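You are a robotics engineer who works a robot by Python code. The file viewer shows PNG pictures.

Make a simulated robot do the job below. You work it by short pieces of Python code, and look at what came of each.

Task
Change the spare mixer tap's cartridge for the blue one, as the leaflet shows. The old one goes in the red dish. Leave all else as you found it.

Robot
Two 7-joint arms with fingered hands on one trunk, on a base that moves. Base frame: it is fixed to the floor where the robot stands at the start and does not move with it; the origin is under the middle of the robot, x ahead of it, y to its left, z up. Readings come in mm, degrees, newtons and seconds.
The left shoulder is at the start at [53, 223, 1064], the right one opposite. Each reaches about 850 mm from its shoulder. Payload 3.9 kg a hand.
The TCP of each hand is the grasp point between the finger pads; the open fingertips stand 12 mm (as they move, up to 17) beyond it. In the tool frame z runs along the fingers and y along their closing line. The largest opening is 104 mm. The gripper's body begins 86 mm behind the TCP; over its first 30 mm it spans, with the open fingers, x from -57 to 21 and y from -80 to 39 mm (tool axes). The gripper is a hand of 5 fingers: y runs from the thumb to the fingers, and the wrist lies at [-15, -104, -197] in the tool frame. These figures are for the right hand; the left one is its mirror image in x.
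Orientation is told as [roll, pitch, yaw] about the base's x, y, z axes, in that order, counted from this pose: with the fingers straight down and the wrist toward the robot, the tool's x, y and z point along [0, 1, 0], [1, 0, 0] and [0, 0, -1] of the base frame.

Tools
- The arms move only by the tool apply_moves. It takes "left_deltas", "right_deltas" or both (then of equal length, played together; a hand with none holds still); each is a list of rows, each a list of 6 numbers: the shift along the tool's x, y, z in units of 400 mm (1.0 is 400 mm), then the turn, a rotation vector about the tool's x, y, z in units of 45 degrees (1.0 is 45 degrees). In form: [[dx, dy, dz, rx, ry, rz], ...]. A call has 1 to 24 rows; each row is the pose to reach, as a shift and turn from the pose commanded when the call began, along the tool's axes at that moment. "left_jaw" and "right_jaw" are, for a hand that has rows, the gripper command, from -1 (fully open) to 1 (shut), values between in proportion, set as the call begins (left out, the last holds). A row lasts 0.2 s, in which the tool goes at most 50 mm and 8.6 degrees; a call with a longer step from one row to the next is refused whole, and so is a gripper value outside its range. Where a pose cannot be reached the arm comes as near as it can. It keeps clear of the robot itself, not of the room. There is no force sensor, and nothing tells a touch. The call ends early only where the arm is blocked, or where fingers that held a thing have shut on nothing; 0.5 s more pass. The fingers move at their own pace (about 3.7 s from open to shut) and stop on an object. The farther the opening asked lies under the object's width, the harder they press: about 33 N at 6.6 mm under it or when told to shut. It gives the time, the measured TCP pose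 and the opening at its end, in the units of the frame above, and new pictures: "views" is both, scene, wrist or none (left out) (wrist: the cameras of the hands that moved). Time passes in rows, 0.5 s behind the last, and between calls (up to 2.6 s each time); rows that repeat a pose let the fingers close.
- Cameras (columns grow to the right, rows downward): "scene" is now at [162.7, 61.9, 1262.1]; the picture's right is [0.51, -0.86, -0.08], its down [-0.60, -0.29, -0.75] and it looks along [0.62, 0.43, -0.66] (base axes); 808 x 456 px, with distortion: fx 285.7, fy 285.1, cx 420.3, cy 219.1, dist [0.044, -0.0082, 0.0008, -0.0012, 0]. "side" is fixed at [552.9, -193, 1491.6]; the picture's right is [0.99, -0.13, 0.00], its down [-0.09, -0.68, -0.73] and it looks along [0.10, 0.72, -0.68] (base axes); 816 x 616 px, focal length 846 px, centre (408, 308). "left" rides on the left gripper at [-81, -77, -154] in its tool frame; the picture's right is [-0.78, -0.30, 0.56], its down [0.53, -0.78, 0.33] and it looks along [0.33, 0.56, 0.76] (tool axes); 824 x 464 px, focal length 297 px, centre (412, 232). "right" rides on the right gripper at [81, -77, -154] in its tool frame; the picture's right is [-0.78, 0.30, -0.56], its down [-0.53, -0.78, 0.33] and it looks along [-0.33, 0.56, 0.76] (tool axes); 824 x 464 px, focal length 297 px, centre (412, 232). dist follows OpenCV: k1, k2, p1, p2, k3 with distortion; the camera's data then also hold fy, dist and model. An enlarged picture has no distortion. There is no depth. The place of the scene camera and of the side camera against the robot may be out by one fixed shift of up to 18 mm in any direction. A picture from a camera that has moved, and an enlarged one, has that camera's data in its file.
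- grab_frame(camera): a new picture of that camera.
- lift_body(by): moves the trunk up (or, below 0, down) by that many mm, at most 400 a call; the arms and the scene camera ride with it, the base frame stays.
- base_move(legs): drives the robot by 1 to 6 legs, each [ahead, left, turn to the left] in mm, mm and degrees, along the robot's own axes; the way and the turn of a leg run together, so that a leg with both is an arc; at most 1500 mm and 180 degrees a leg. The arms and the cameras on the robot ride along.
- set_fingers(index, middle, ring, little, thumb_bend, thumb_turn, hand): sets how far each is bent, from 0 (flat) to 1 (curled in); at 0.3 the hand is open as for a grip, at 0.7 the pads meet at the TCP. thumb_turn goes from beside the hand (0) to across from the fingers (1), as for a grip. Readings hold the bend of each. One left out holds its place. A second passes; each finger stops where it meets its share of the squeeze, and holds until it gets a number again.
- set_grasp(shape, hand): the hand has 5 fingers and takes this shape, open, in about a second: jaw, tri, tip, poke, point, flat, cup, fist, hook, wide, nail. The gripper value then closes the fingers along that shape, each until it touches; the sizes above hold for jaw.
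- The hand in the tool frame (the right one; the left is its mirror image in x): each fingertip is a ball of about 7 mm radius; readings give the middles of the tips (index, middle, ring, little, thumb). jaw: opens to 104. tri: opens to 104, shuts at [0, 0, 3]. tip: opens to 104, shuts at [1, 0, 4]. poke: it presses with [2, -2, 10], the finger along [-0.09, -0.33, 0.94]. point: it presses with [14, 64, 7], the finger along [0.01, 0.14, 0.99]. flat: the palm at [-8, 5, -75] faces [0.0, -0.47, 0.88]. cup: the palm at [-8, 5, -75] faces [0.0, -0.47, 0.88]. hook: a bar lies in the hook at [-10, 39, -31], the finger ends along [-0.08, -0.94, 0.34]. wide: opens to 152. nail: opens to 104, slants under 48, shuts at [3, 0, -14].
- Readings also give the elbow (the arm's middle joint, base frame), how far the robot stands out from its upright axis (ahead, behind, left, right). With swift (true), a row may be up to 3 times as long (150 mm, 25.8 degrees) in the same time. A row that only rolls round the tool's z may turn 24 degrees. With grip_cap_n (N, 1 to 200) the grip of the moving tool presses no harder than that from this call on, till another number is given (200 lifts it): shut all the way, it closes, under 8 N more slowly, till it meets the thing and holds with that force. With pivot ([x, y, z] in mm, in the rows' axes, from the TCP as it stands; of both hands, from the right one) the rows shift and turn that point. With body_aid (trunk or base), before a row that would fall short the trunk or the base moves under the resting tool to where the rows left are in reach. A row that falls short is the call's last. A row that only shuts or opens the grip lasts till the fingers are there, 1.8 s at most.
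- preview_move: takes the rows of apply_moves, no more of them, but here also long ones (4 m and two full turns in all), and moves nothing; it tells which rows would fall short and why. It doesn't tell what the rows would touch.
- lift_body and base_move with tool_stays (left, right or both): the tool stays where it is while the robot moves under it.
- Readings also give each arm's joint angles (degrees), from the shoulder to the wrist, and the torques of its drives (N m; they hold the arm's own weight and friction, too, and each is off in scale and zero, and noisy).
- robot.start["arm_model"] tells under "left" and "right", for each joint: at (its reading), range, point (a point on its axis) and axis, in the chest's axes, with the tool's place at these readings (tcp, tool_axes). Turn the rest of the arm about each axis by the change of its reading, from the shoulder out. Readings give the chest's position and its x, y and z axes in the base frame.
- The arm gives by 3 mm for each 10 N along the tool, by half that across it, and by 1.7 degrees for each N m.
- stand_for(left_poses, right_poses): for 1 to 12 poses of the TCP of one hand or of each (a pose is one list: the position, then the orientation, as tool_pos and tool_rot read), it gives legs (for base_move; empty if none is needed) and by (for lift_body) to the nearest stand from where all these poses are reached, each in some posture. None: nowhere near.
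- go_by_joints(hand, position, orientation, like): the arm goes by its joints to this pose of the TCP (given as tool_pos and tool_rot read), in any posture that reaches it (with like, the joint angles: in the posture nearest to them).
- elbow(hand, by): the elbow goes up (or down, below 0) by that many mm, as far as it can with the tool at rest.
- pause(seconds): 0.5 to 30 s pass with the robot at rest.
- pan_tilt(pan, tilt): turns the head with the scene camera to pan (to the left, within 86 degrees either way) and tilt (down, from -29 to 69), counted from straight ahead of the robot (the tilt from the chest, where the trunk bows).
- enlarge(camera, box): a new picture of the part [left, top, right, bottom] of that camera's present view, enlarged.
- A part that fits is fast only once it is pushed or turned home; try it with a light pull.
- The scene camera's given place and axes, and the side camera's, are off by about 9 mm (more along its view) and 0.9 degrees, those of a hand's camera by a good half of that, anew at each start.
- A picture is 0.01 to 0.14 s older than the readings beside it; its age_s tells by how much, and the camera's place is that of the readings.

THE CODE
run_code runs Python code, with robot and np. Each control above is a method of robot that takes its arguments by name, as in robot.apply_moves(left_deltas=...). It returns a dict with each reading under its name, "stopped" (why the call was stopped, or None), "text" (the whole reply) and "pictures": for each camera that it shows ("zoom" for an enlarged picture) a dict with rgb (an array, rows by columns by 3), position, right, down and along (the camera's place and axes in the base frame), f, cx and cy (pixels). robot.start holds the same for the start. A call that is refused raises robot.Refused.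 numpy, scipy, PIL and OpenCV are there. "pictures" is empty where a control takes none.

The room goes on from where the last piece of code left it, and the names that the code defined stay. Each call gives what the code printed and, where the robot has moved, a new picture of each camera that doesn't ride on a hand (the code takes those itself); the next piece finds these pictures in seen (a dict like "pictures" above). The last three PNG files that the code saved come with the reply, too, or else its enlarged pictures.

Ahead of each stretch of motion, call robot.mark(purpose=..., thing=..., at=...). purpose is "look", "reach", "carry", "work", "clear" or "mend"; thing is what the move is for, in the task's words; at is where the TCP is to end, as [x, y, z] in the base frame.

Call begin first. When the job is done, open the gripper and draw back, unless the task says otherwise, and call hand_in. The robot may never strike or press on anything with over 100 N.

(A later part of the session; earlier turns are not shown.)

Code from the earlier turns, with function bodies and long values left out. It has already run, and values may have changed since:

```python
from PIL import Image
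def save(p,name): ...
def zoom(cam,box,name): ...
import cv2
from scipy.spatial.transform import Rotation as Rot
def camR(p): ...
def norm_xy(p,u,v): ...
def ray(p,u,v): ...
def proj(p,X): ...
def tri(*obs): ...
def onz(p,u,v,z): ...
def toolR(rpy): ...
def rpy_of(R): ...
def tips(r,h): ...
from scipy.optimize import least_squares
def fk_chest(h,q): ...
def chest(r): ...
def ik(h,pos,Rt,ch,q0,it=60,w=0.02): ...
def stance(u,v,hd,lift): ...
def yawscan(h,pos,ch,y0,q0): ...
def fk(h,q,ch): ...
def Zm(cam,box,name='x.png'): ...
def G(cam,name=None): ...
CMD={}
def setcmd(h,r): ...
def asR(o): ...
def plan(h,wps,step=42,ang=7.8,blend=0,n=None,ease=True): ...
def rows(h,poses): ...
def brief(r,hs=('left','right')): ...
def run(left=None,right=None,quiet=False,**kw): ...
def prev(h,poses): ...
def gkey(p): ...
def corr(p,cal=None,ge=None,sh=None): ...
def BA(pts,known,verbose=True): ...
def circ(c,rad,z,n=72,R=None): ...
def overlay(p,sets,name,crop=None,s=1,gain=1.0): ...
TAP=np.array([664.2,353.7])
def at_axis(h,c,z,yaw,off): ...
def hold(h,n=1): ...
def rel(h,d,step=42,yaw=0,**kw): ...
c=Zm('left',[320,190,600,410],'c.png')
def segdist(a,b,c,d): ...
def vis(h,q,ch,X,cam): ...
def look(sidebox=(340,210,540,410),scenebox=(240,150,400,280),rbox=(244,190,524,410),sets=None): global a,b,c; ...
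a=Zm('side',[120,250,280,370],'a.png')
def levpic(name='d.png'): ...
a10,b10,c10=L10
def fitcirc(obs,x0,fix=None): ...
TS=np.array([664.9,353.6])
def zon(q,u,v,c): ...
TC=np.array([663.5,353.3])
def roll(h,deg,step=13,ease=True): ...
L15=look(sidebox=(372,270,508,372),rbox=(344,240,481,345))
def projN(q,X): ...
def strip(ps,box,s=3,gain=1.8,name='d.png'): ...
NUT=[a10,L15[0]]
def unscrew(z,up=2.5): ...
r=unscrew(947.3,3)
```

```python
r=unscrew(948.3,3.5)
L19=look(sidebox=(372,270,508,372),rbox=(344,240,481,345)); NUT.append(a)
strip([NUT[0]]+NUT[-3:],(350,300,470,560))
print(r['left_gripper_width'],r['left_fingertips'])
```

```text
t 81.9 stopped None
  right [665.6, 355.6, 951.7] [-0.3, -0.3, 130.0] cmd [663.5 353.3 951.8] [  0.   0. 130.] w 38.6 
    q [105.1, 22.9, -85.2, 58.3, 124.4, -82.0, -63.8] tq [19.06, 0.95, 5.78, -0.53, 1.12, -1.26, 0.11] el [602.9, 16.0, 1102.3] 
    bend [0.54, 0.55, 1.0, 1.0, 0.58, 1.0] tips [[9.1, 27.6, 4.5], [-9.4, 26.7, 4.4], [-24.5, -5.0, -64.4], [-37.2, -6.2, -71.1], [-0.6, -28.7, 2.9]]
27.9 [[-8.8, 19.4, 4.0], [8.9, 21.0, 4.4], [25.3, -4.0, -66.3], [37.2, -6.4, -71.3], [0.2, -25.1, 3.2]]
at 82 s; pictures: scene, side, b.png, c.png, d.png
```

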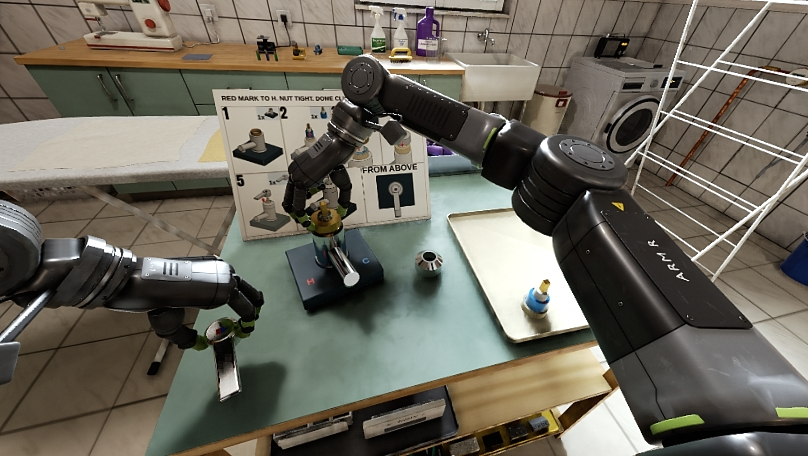

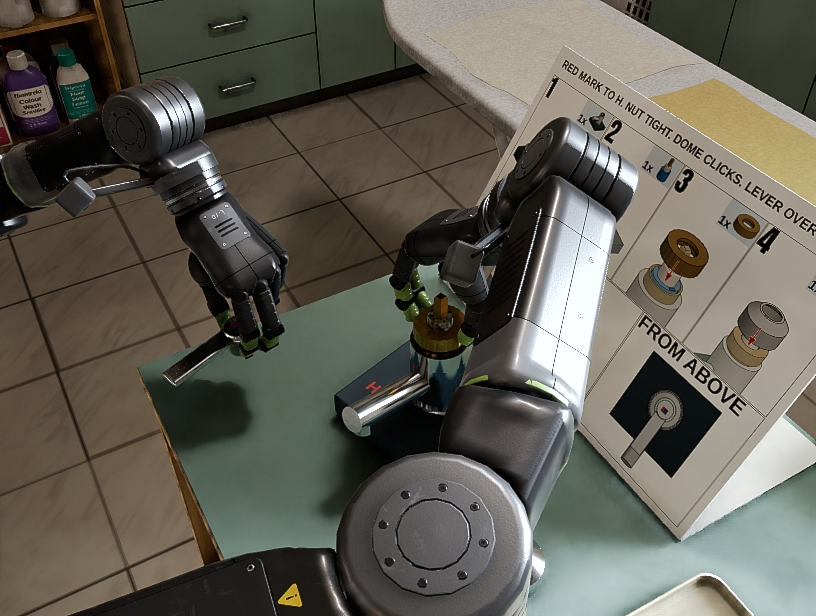

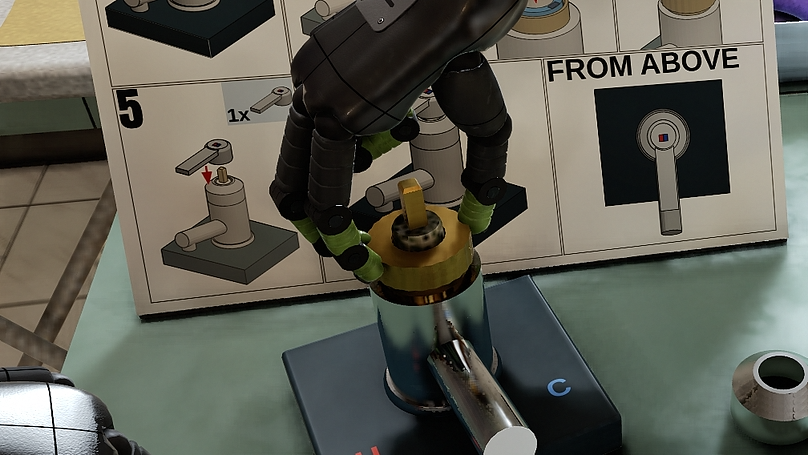

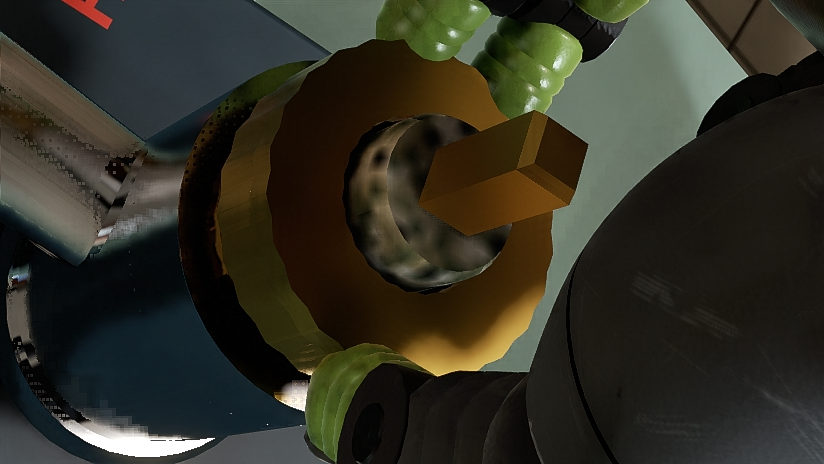

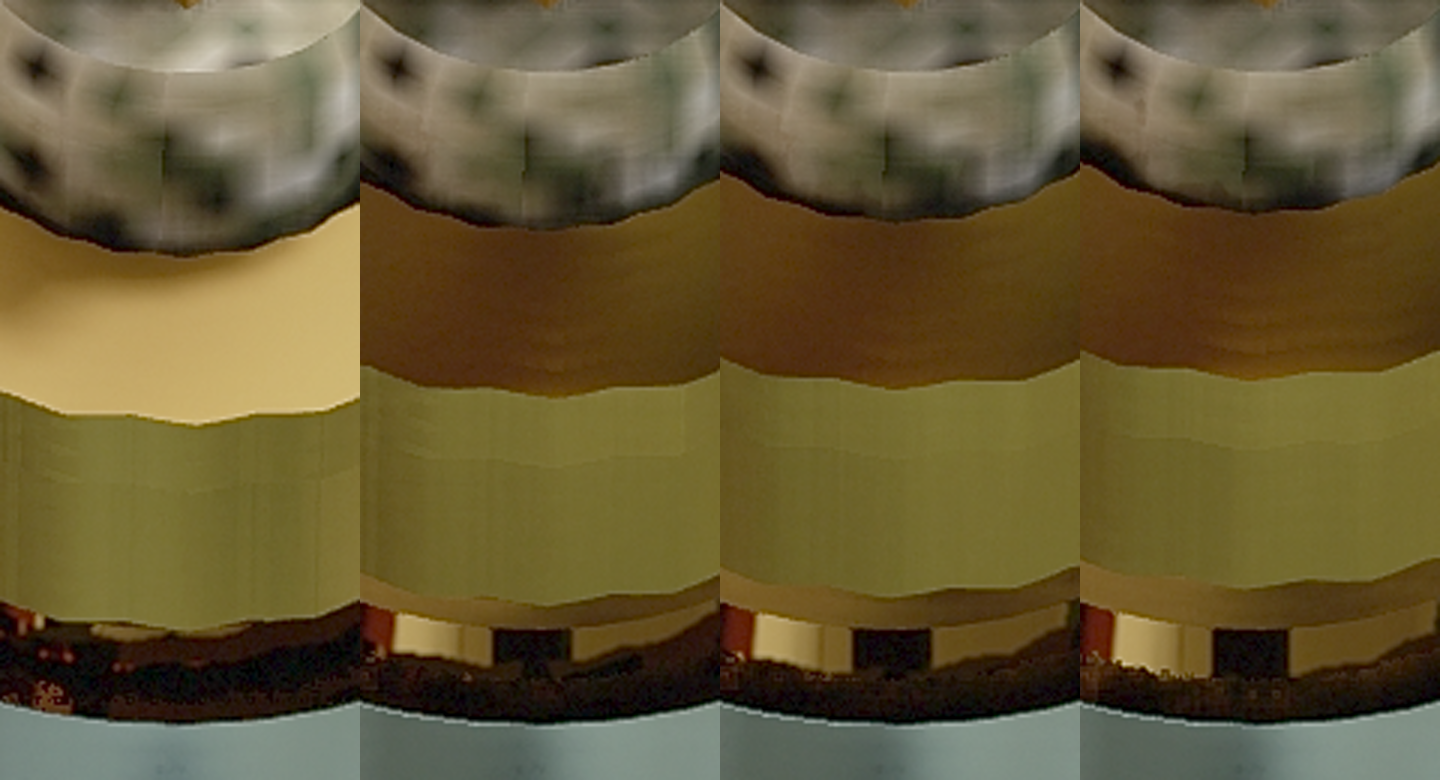

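```python
r=unscrew(948.2,3.5)
L20=look(sidebox=(372,270,508,372),rbox=(344,240,481,345)); NUT.append(a)
strip([NUT[0]]+NUT[-3:],(350,300,470,560))
print(r['left_gripper_width'],r['left_fingertips'])
```

```text
t 89.5 stopped None
  right [665.6, 354.9, 949.5] [-0.3, -0.2, 129.7] cmd [663.5 353.3 951.7] [  0.   0. 130.] w 37.8 
    q [105.7, 23.2, -86.5, 59.0, 125.3, -81.2, -63.6] tq [19.75, 0.93, 6.46, -0.65, 1.34, -1.06, 0.05] el [601.1, 12.4, 1102.3] 
    bend [0.53, 0.54, 1.0, 1.0, 0.58, 1.0] tips [[9.5, 28.8, 3.8], [-9.6, 27.6, 4.0], [-25.1, -4.8, -65.0], [-37.0, -6.5, -69.8], [-0.4, -29.2, 2.6]]
27.6 [[-8.8, 19.4, 4.0], [7.9, 21.6, 5.1], [25.3, -4.0, -66.3], [37.2, -6.4, -71.3], [0.2, -24.3, 2.9]]
at 90 s; pictures: scene, side, b.png, c.png, d.png
```

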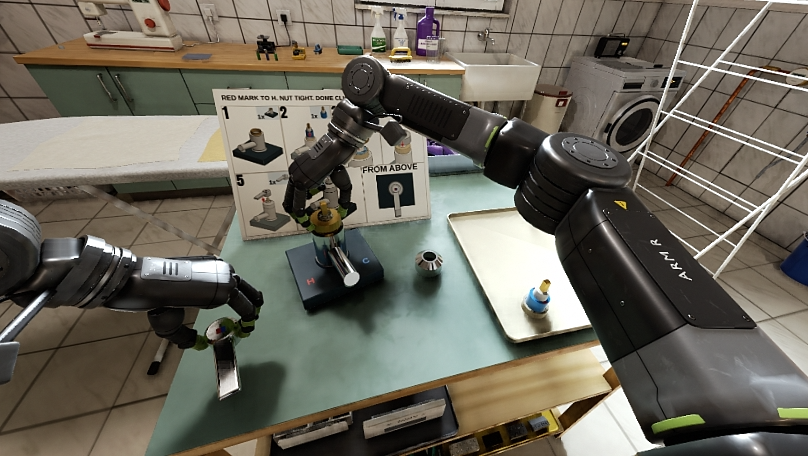

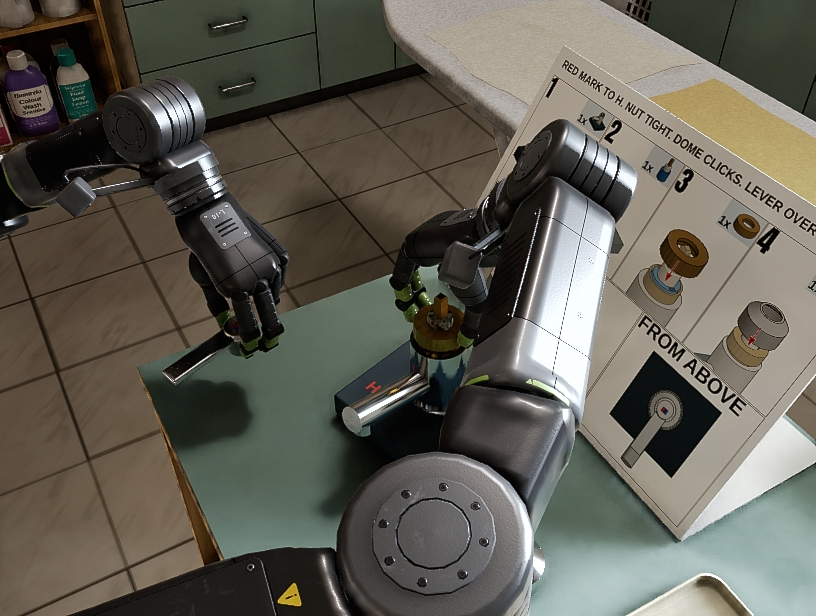

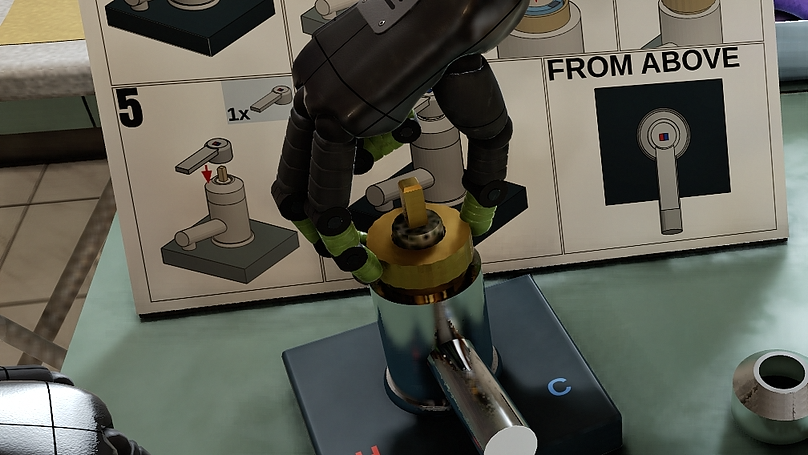

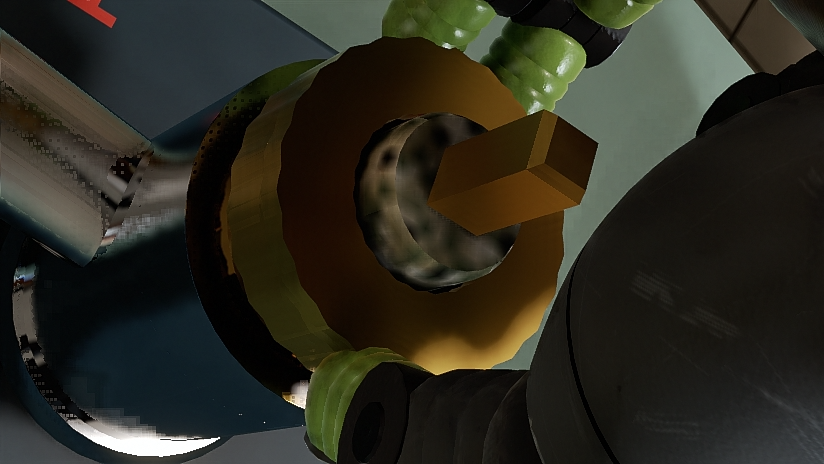

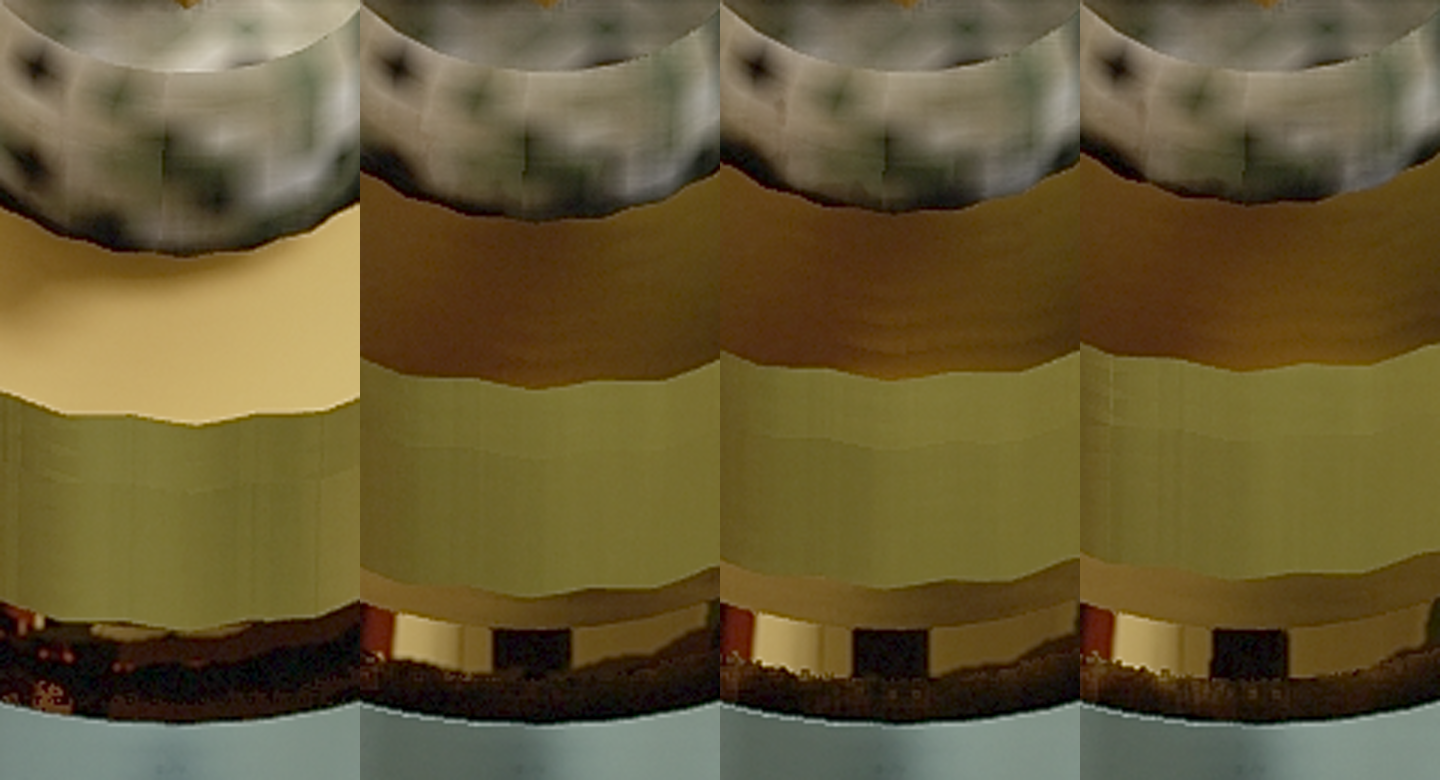

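```python
def yaw(h='right'): return rpy_of(CMD[h][1])[2]
def unscrew(z,up=3.5,y0=-35,y1=140):
    run(right=hold('right')+roll('right',y0-yaw(),step=19),right_jaw=-0.27,quiet=True)
    run(right=[(np.array([*TC,z]),CMD['right'][1])]*2,right_jaw=1,grip_cap_n=20,quiet=True)
    pl=roll('right',y1-y0); pl[-1]=(pl[-1][0]+[0,0,up],pl[-1][1])
    return run(right=pl)
t1=prev('right',roll('right',-165,step=19)); t2_=prev('right',roll('right',12))
if t1.startswith('every') and t2_.startswith('every'):
    r=unscrew(948.9)
    L21=look(sidebox=(372,270,508,372),rbox=(344,240,481,345)); NUT.append(a)
    strip([NUT[0]]+NUT[-3:],(350,300,470,560))
    print(r['left_gripper_width'],r['left_fingertips'])
```

```text
10 every row is in reach
right fingertips at the last pose, as now bent (base frame): [[692.0, 344.0, 948.0], [680.0, 330.0, 948.0], [645.0, 336.0, 1017.0], [637.0, 327.0, 1022.0], [639.0, 369.0, 949.0]]
2 every row is in reach
right fingertips at the last pose, as now bent (base frame): [[635.0, 364.0, 948.0], [648.0, 378.0, 948.0], [683.0, 370.0, 1017.0], [691.0, 379.0, 1022.0], [687.0, 336.0, 949.0]]
t 97.8 stopped None
  right [664.9, 355.4, 950.2] [-0.1, -0.1, 140.1] cmd [663.5 353.3 952.4] [  0.   0. 140.] w 38.2 
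    q [105.3, 18.5, -85.5, 50.5, 126.8, -89.7, -75.0] tq [20.37, 2.04, 6.19, -0.46, 1.22, -0.9, 0.05] el [595.2, 42.2, 1101.1] 
    bend [0.54, 0.54, 1.0, 1.0, 0.58, 1.0] tips [[8.3, 27.6, 3.9], [-9.7, 27.5, 3.8], [-24.5, -4.7, -65.2], [-36.9, -6.0, -69.9], [-1.3, -28.9, 3.4]]
28.2 [[-8.8, 19.4, 4.0], [7.6, 21.6, 4.4], [25.3, -4.0, -66.3], [37.2, -6.4, -71.3], [0.2, -24.3, 2.9]]
at 98 s; pictures: scene, side, b.png, c.png, d.png
```

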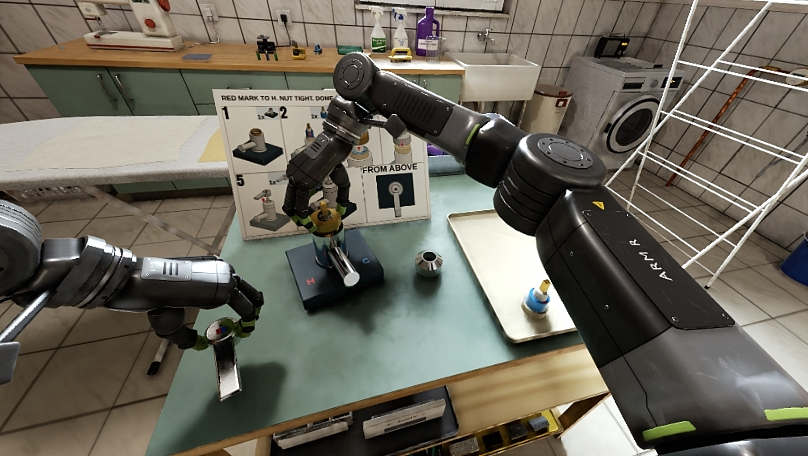

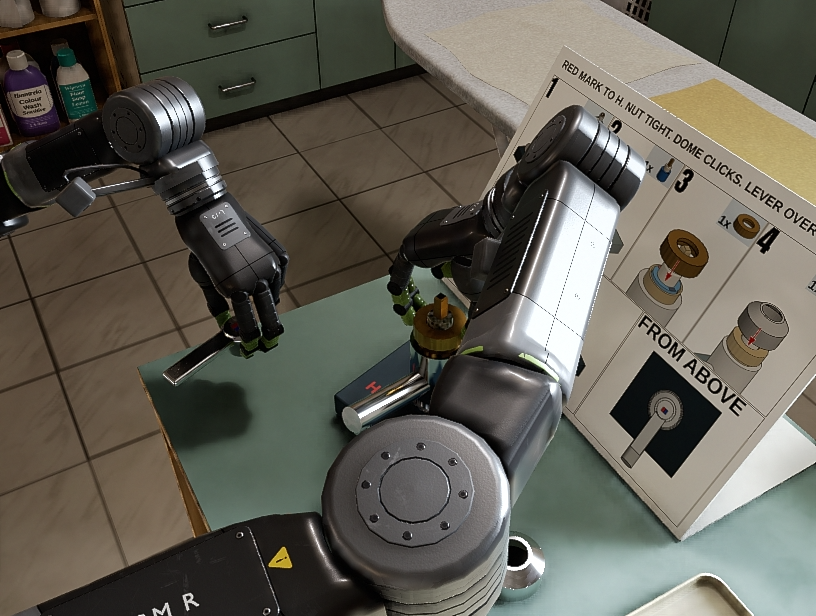

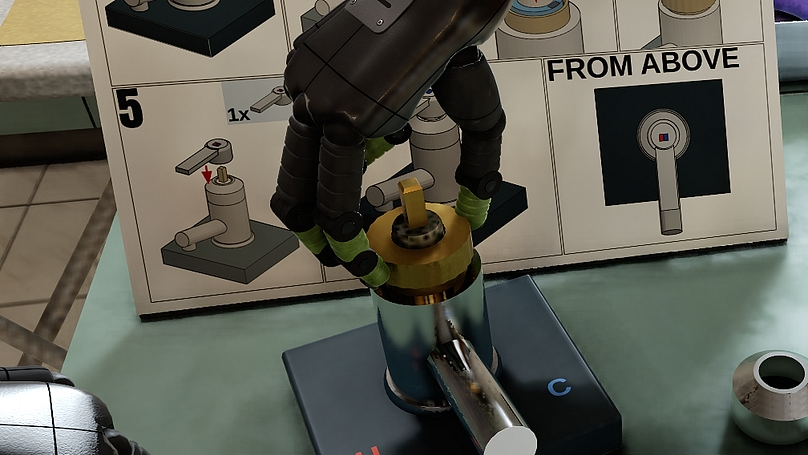

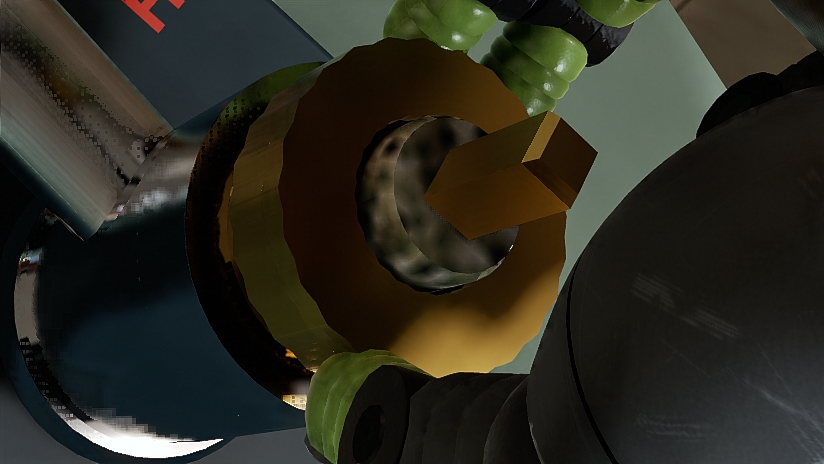

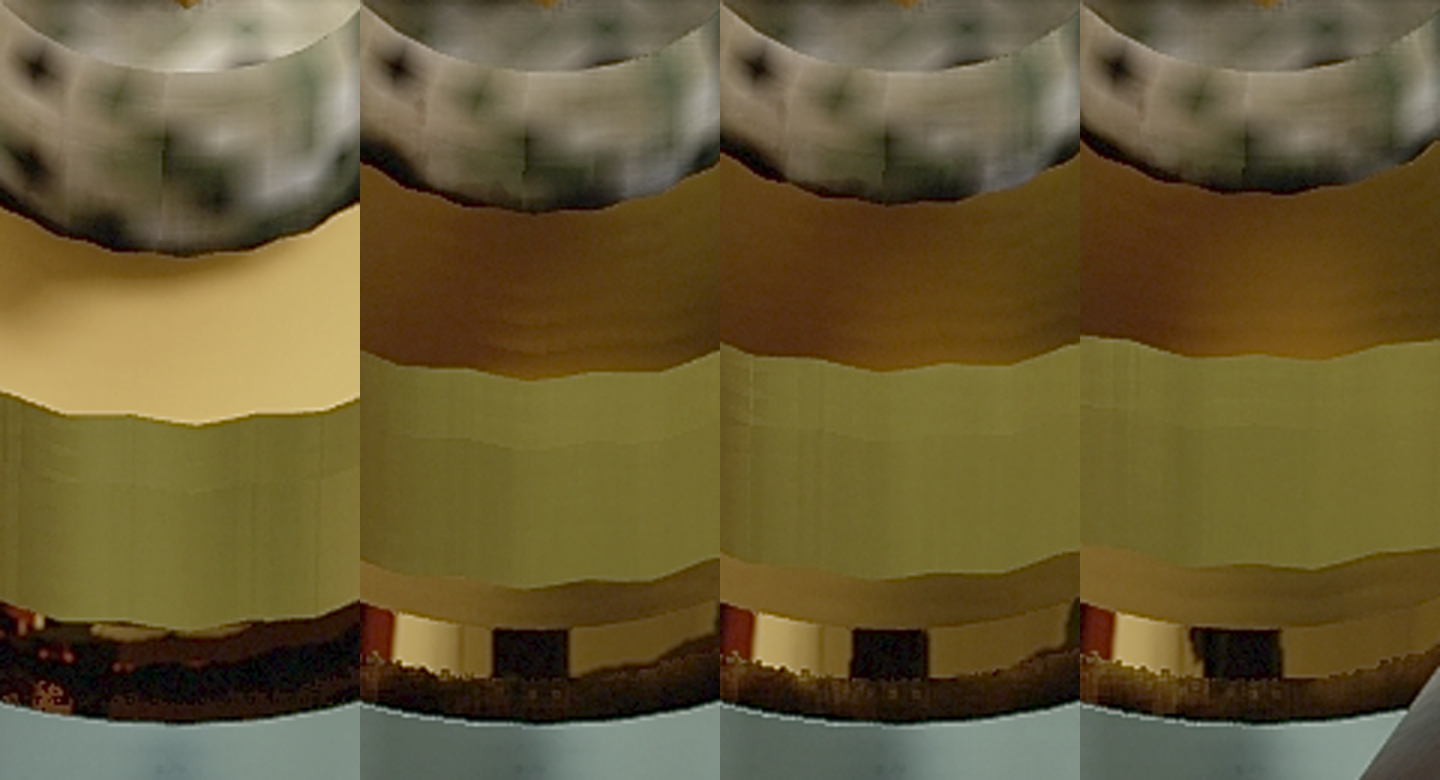

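```python
r=unscrew(950.0,y1=128)
L22=look(sidebox=(372,270,508,372),rbox=(344,240,481,345)); NUT.append(a)
strip([NUT[0]]+NUT[-3:],(350,300,470,560))
print(r['left_gripper_width'],r['left_fingertips'])
```

```text
t 106.1 stopped None
  right [663.8, 353.9, 953.9] [-0.2, -0.1, 128.2] cmd [663.5 353.3 953.5] [  0.   0. 128.] w 38.4 
    q [106.3, 23.6, -87.0, 59.6, 125.6, -80.4, -62.0] tq [17.52, 0.62, 5.71, -1.15, 0.79, -0.59, -0.05] el [603.7, 11.5, 1107.1] 
    bend [0.54, 0.56, 1.0, 1.0, 0.57, 1.0] tips [[9.2, 28.9, 4.4], [-9.1, 26.1, 3.6], [-24.8, -5.3, -65.0], [-37.2, -6.4, -69.6], [0.2, -30.0, 2.9]]
28.2 [[-8.8, 19.4, 4.0], [8.6, 21.0, 3.4], [25.3, -4.0, -66.3], [37.2, -6.4, -71.3], [0.2, -24.3, 2.9]]
at 106 s; pictures: scene, side, b.png, c.png, d.png
```

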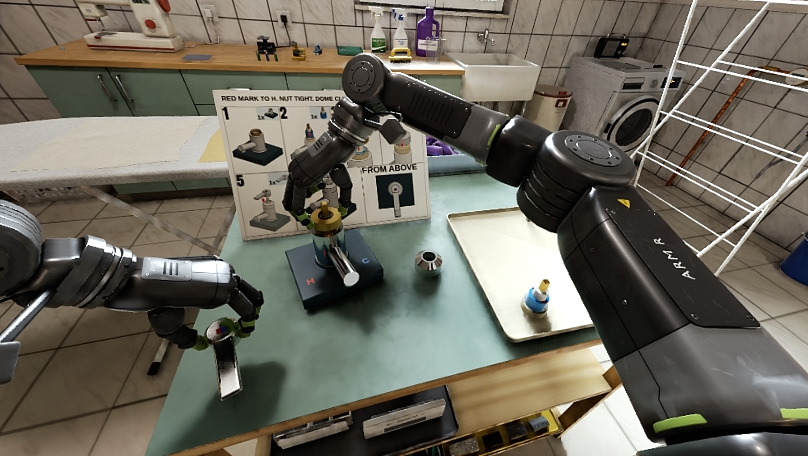

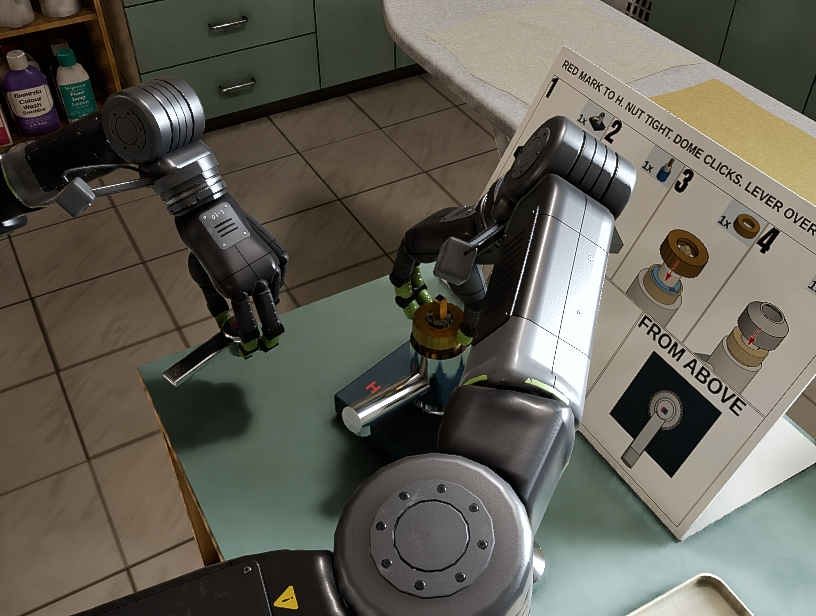

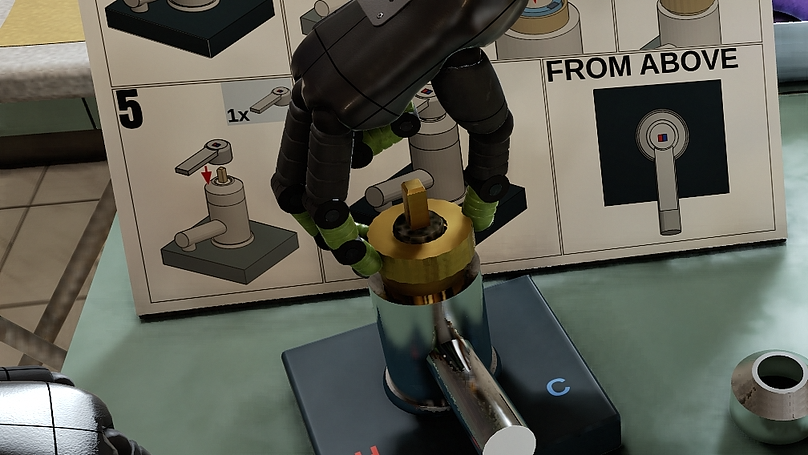

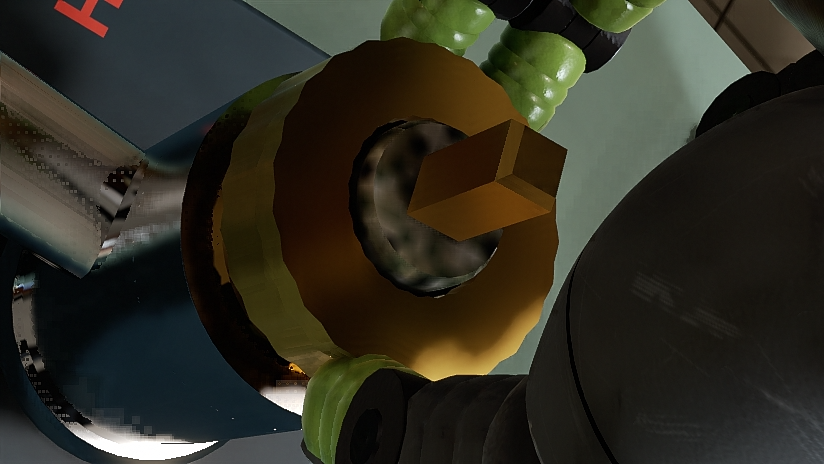

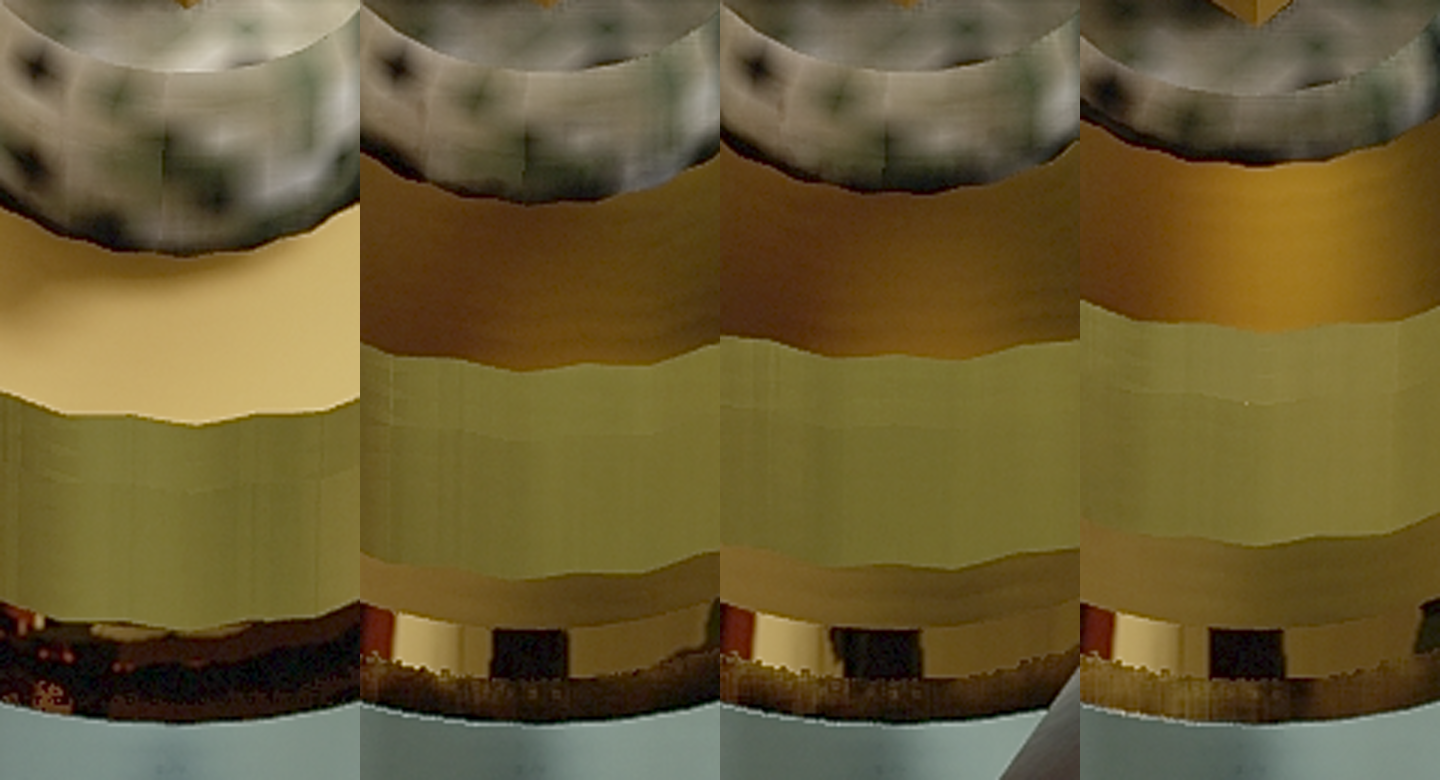

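```python
robot.mark(purpose='carry',thing='nut',at=[565,150,834])
r=run(right=plan('right',[([664.2,353.9,960],128,4),([664.2,353.9,980],128,7)]),grip_cap_n=16)
L23=look(sidebox=(372,250,508,352),rbox=(344,240,481,345))
```

```text
t 107.8 stopped None
  right [665.8, 354.3, 978.9] [0.4, -0.1, 128.1] cmd [664.2 353.9 980. ] [  0.   0. 128.] w 37.4 
    q [108.2, 22.3, -85.7, 57.0, 125.9, -83.6, -61.1] tq [18.7, 0.59, 5.76, -0.76, 0.69, 0.32, -0.03] el [598.5, 17.6, 1116.6] 
    bend [0.54, 0.56, 1.0, 1.0, 0.55, 1.0] tips [[8.9, 27.1, 4.7], [-8.9, 25.1, 4.1], [-24.8, -5.3, -65.0], [-37.2, -6.4, -69.6], [1.5, -31.1, 2.8]]
at 108 s; pictures: scene, side, a.png, b.png, c.png
```

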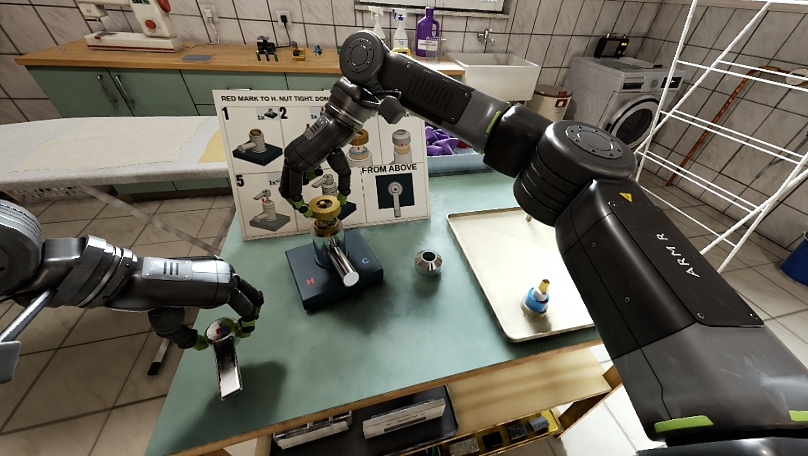

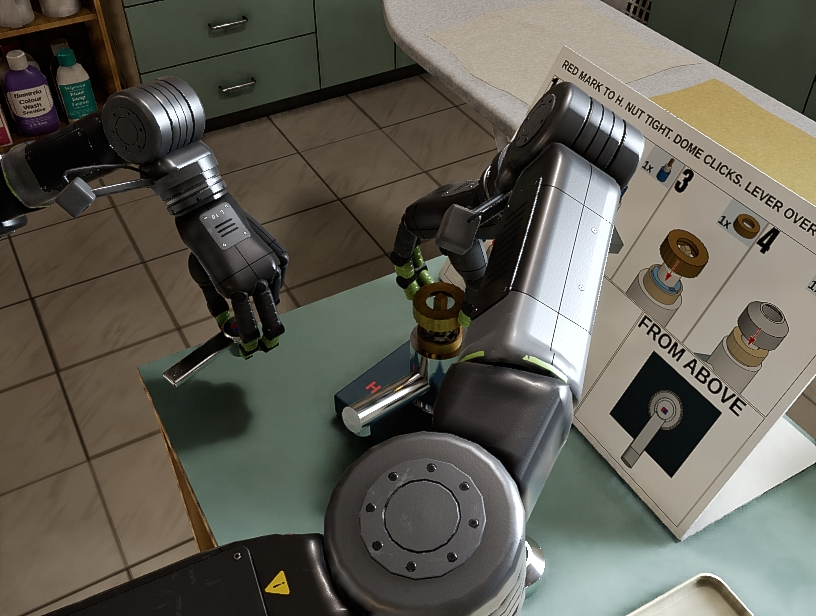

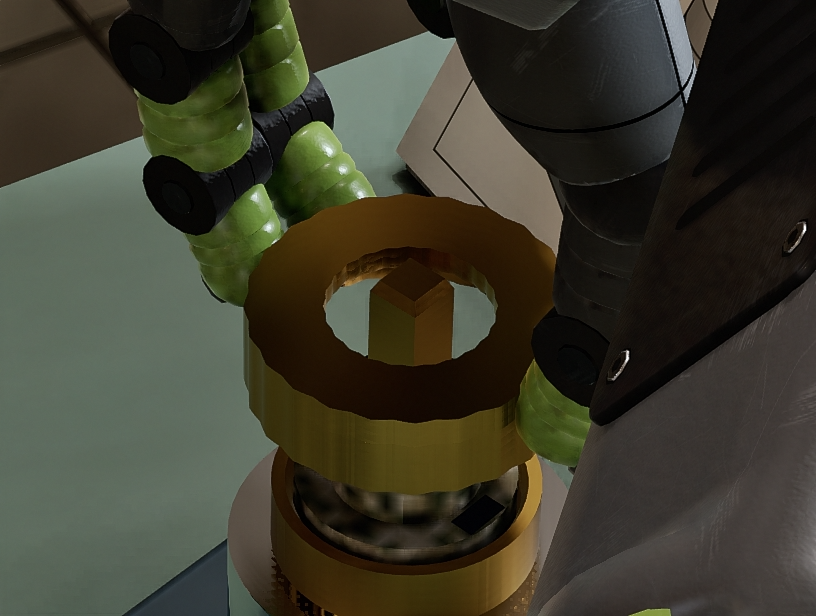

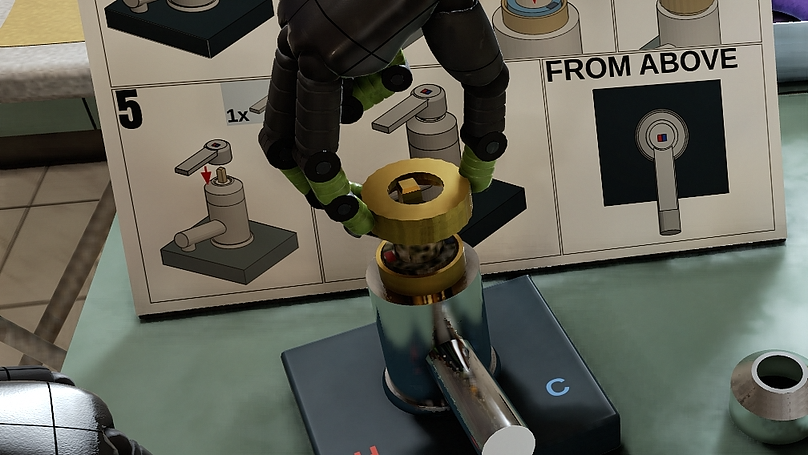

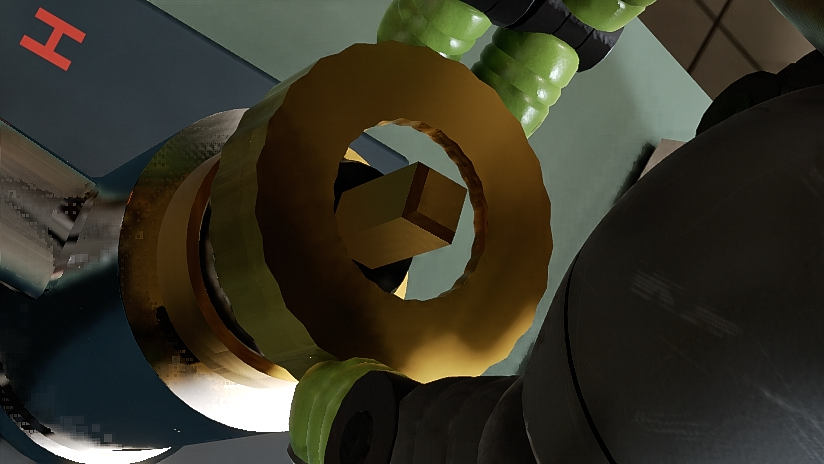

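```python
def fit3(obs,c0,rad=None,R0=np.eye(3)):
    """obs: (pic, uvs, dz, radius or None); circles coaxial; returns centre, tilt (deg about x,y), radius"""
    def res(v):
        Rm=Rot.from_rotvec(np.radians([v[3],v[4],0])).as_matrix(); n=Rm[:,2]; out=[]
        for q,uv,dz,rr in obs:
            cc=v[:3]+n*dz
            for u,w in uv:
                o,d=ray(q,u,w); X=o+d*((cc-o)@n)/(d@n); out.append(np.linalg.norm(X-cc)-(v[5] if rr is None else rr))
        return np.array(out+[1e-3*(v[5]-(rad or 13))])
    s=least_squares(res,np.array([*c0,0,0,rad or 13.])); return s.x.round(2),np.abs(s.fun).max().round(2)
print(fit3([(corr(a),[(323,307),(497,305),(410,248),(410,365),(345,268),(475,267),(345,345),(475,345)],0,None),(corr(a),[(243,310),(415,194),(415,422),(290,232),(520,222),(290,385),(500,404)],0,25),
 (corr(c),[(333,190),(487,225),(400,120),(420,301),(358,137),(455,150),(352,262),(468,276)],0,None),(corr(c),[(255,210),(552,230),(380,41),(300,78),(500,95),(290,315),(520,335)],0,25)],[*TS,980]))
NP=np.array([565,150.])
pl=plan('right',[([664.2,353.9,1022],128,20),([610,220,1010],128),([*NP,900],128),([*NP,850],128,25),([*NP,834.5],128,7)],blend=0.8)
t=prev('right',pl)
if t.startswith('every'): r=run(right=pl)
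L24=look(sidebox=(372,270,508,372),scenebox=(290,190,530,345),rbox=(314,220,511,365))
```

```text
(array([ 6.6342e+02,  3.5081e+02,  9.7967e+02,  9.7000e-01, -3.5000e-01,
        1.2930e+01]), np.float64(1.21))
15 every row is in reach
right fingertips at the last pose, as now bent (base frame): [[541.0, 166.0, 829.0], [557.0, 175.0, 830.0], [588.0, 162.0, 899.0], [598.0, 168.0, 904.0], [583.0, 125.0, 831.0]]
t 111.9 stopped None
  right [565.5, 149.8, 835.0] [0.0, 0.1, 128.0] cmd [565.  150.  834.5] [  0.   0. 128.] w 38.9 
    q [96.3, 65.0, -92.5, 113.6, 117.7, -63.5, -57.6] tq [11.02, 0.24, 6.26, -0.54, 0.59, 0.28, -0.05] el [564.5, -214.3, 1054.1] 
    bend [0.55, 0.57, 1.0, 1.0, 0.55, 1.0] tips [[9.4, 27.0, 3.5], [-8.9, 25.1, 4.1], [-24.8, -5.3, -65.0], [-37.2, -6.4, -69.6], [-0.7, -31.3, 3.3]]
at 112 s; pictures: scene, side, a.png, b.png, c.png
```

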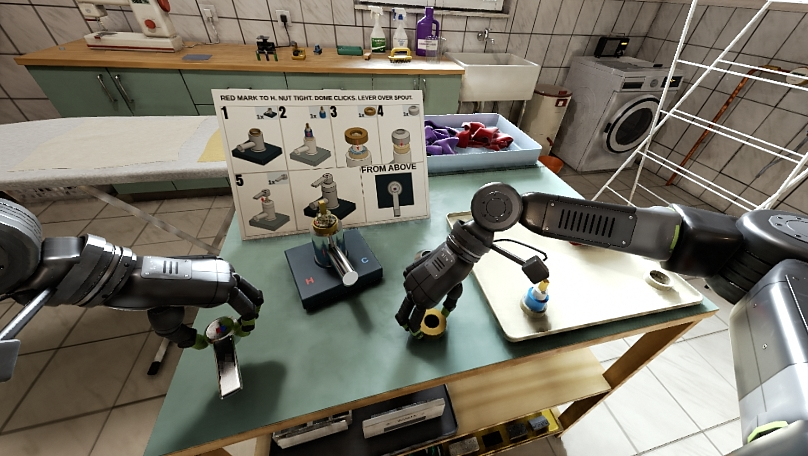

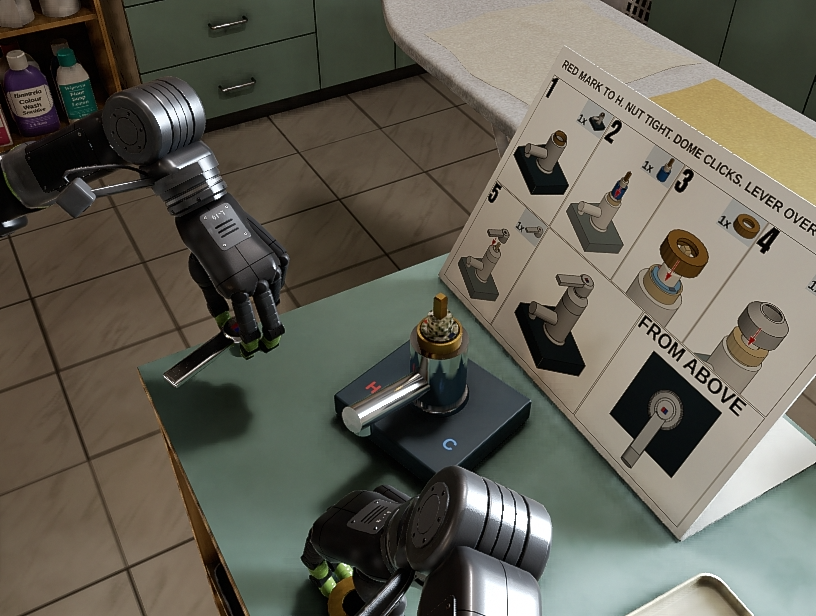

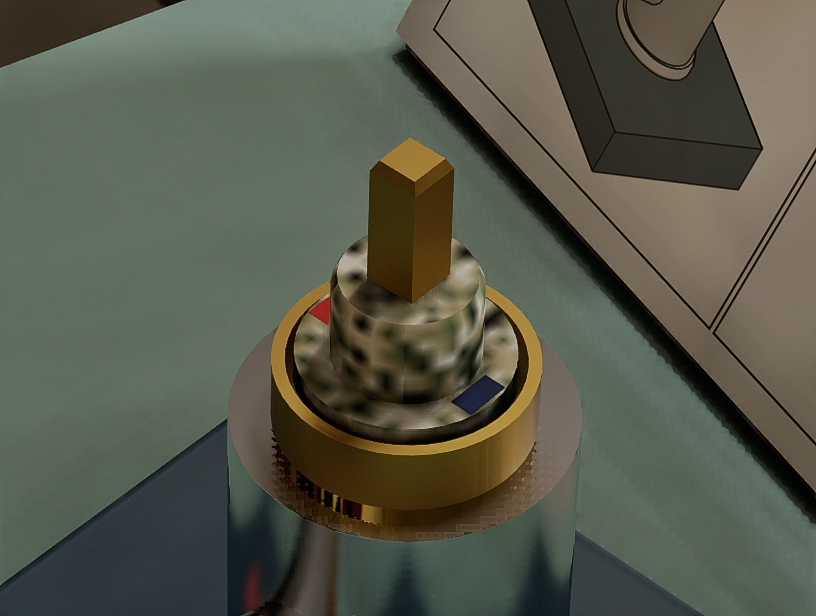

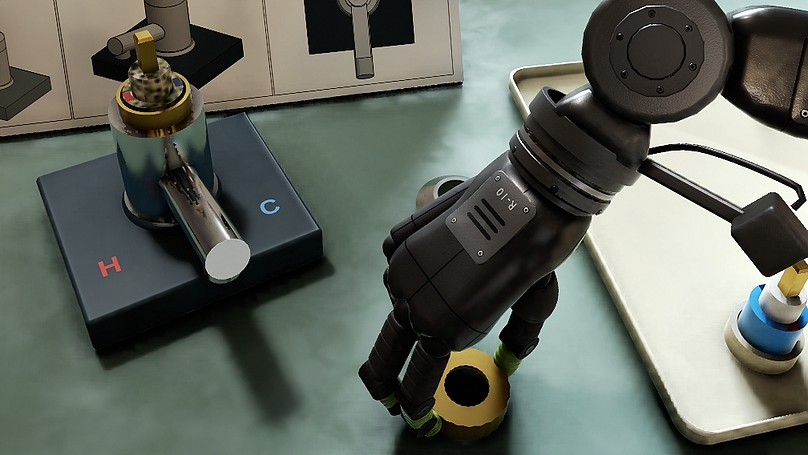

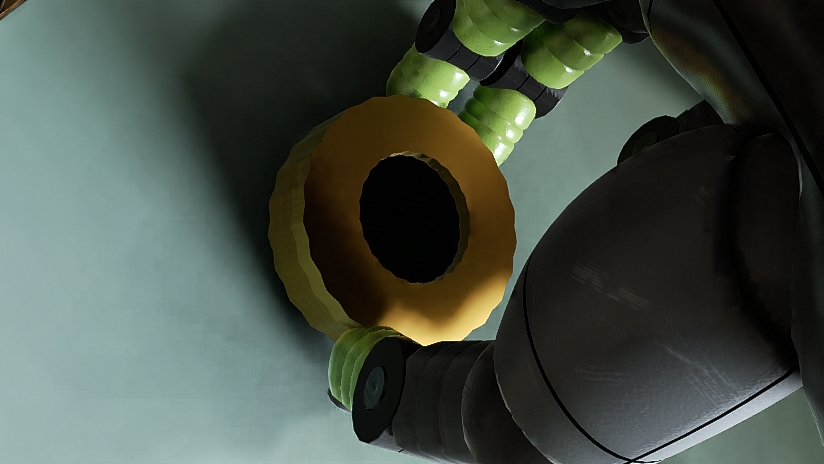

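```python
a24=a; qa=corr(a24)
print('shoulder',fitcirc([(qa,[(296,345),(518,345),(406,429),(330,403),(485,406)])],[*TS,943,17.5],fix=[1]))
print('tube out',fitcirc([(qa,[(271,360),(542,360),(406,455),(320,433),(495,433)])],[*TS,941,21],fix=[1]))
print('tube in',fitcirc([(qa,[(286,358),(528,358),(406,444),(330,424),(485,424)])],[*TS,941,19],fix=[1]))
l24=Zm('left',(166,125,303,202),'d.png')
robot.mark(purpose='clear',thing='nut',at=[565,150,835])
r=run(right=hold('right'),right_jaw=-0.27,quiet=True)
c25=Zm('right',(314,220,511,365)); r25=r
CY=3.
robot.mark(purpose='reach',thing='old cartridge',at=[664,354,956])
pl=plan('right',[([*NP,875],128,25),([600,220,1000],70),([*TC,1020],CY),([*TC,956.8],CY,20)],blend=0.8)
t=prev('right',pl)
if t.startswith('every'): r=run(right=pl)
L26=look(sets=[circ(TAP,11,958.6),circ(TAP,28,928.5),tips(r,'right')[[0,1,4]]],rbox=(314,220,511,365)); r26=r
save(l24,'d.png')
```

```text
shoulder (array([664.96, 353.6 , 942.23,  17.31]), np.float64(0.28))
tube out (array([664.8 , 353.6 , 940.19,  21.19]), np.float64(0.14))
tube in (array([664.87, 353.6 , 940.35,  18.91]), np.float64(0.16))
22 every row is in reach
right fingertips at the last pose, as now bent (base frame): [[703.0, 364.0, 953.0], [704.0, 347.0, 953.0], [658.0, 328.0, 1013.0], [657.0, 316.0, 1019.0], [623.0, 351.0, 954.0]]
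t 119.2 stopped None
  right [663.1, 354.4, 956.9] [0.0, -0.2, 3.2] cmd [663.5 353.3 956.8] [0. 0. 3.] w 66.0 
    q [121.3, 18.6, -104.5, 89.9, 74.5, -87.4, 97.2] tq [15.28, 1.14, 5.38, -2.81, -0.81, -0.19, -0.11] el [578.0, 27.7, 1181.0] 
    bend [0.45, 0.45, 0.95, 0.96, 0.45, 1.0] tips [[8.7, 39.8, 4.2], [-8.8, 39.6, 4.2], [-25.0, -6.9, -56.0], [-35.2, -8.8, -62.0], [-0.3, -40.6, 3.6]]
at 119 s; pictures: scene, side, b.png, c.png, d.png
```

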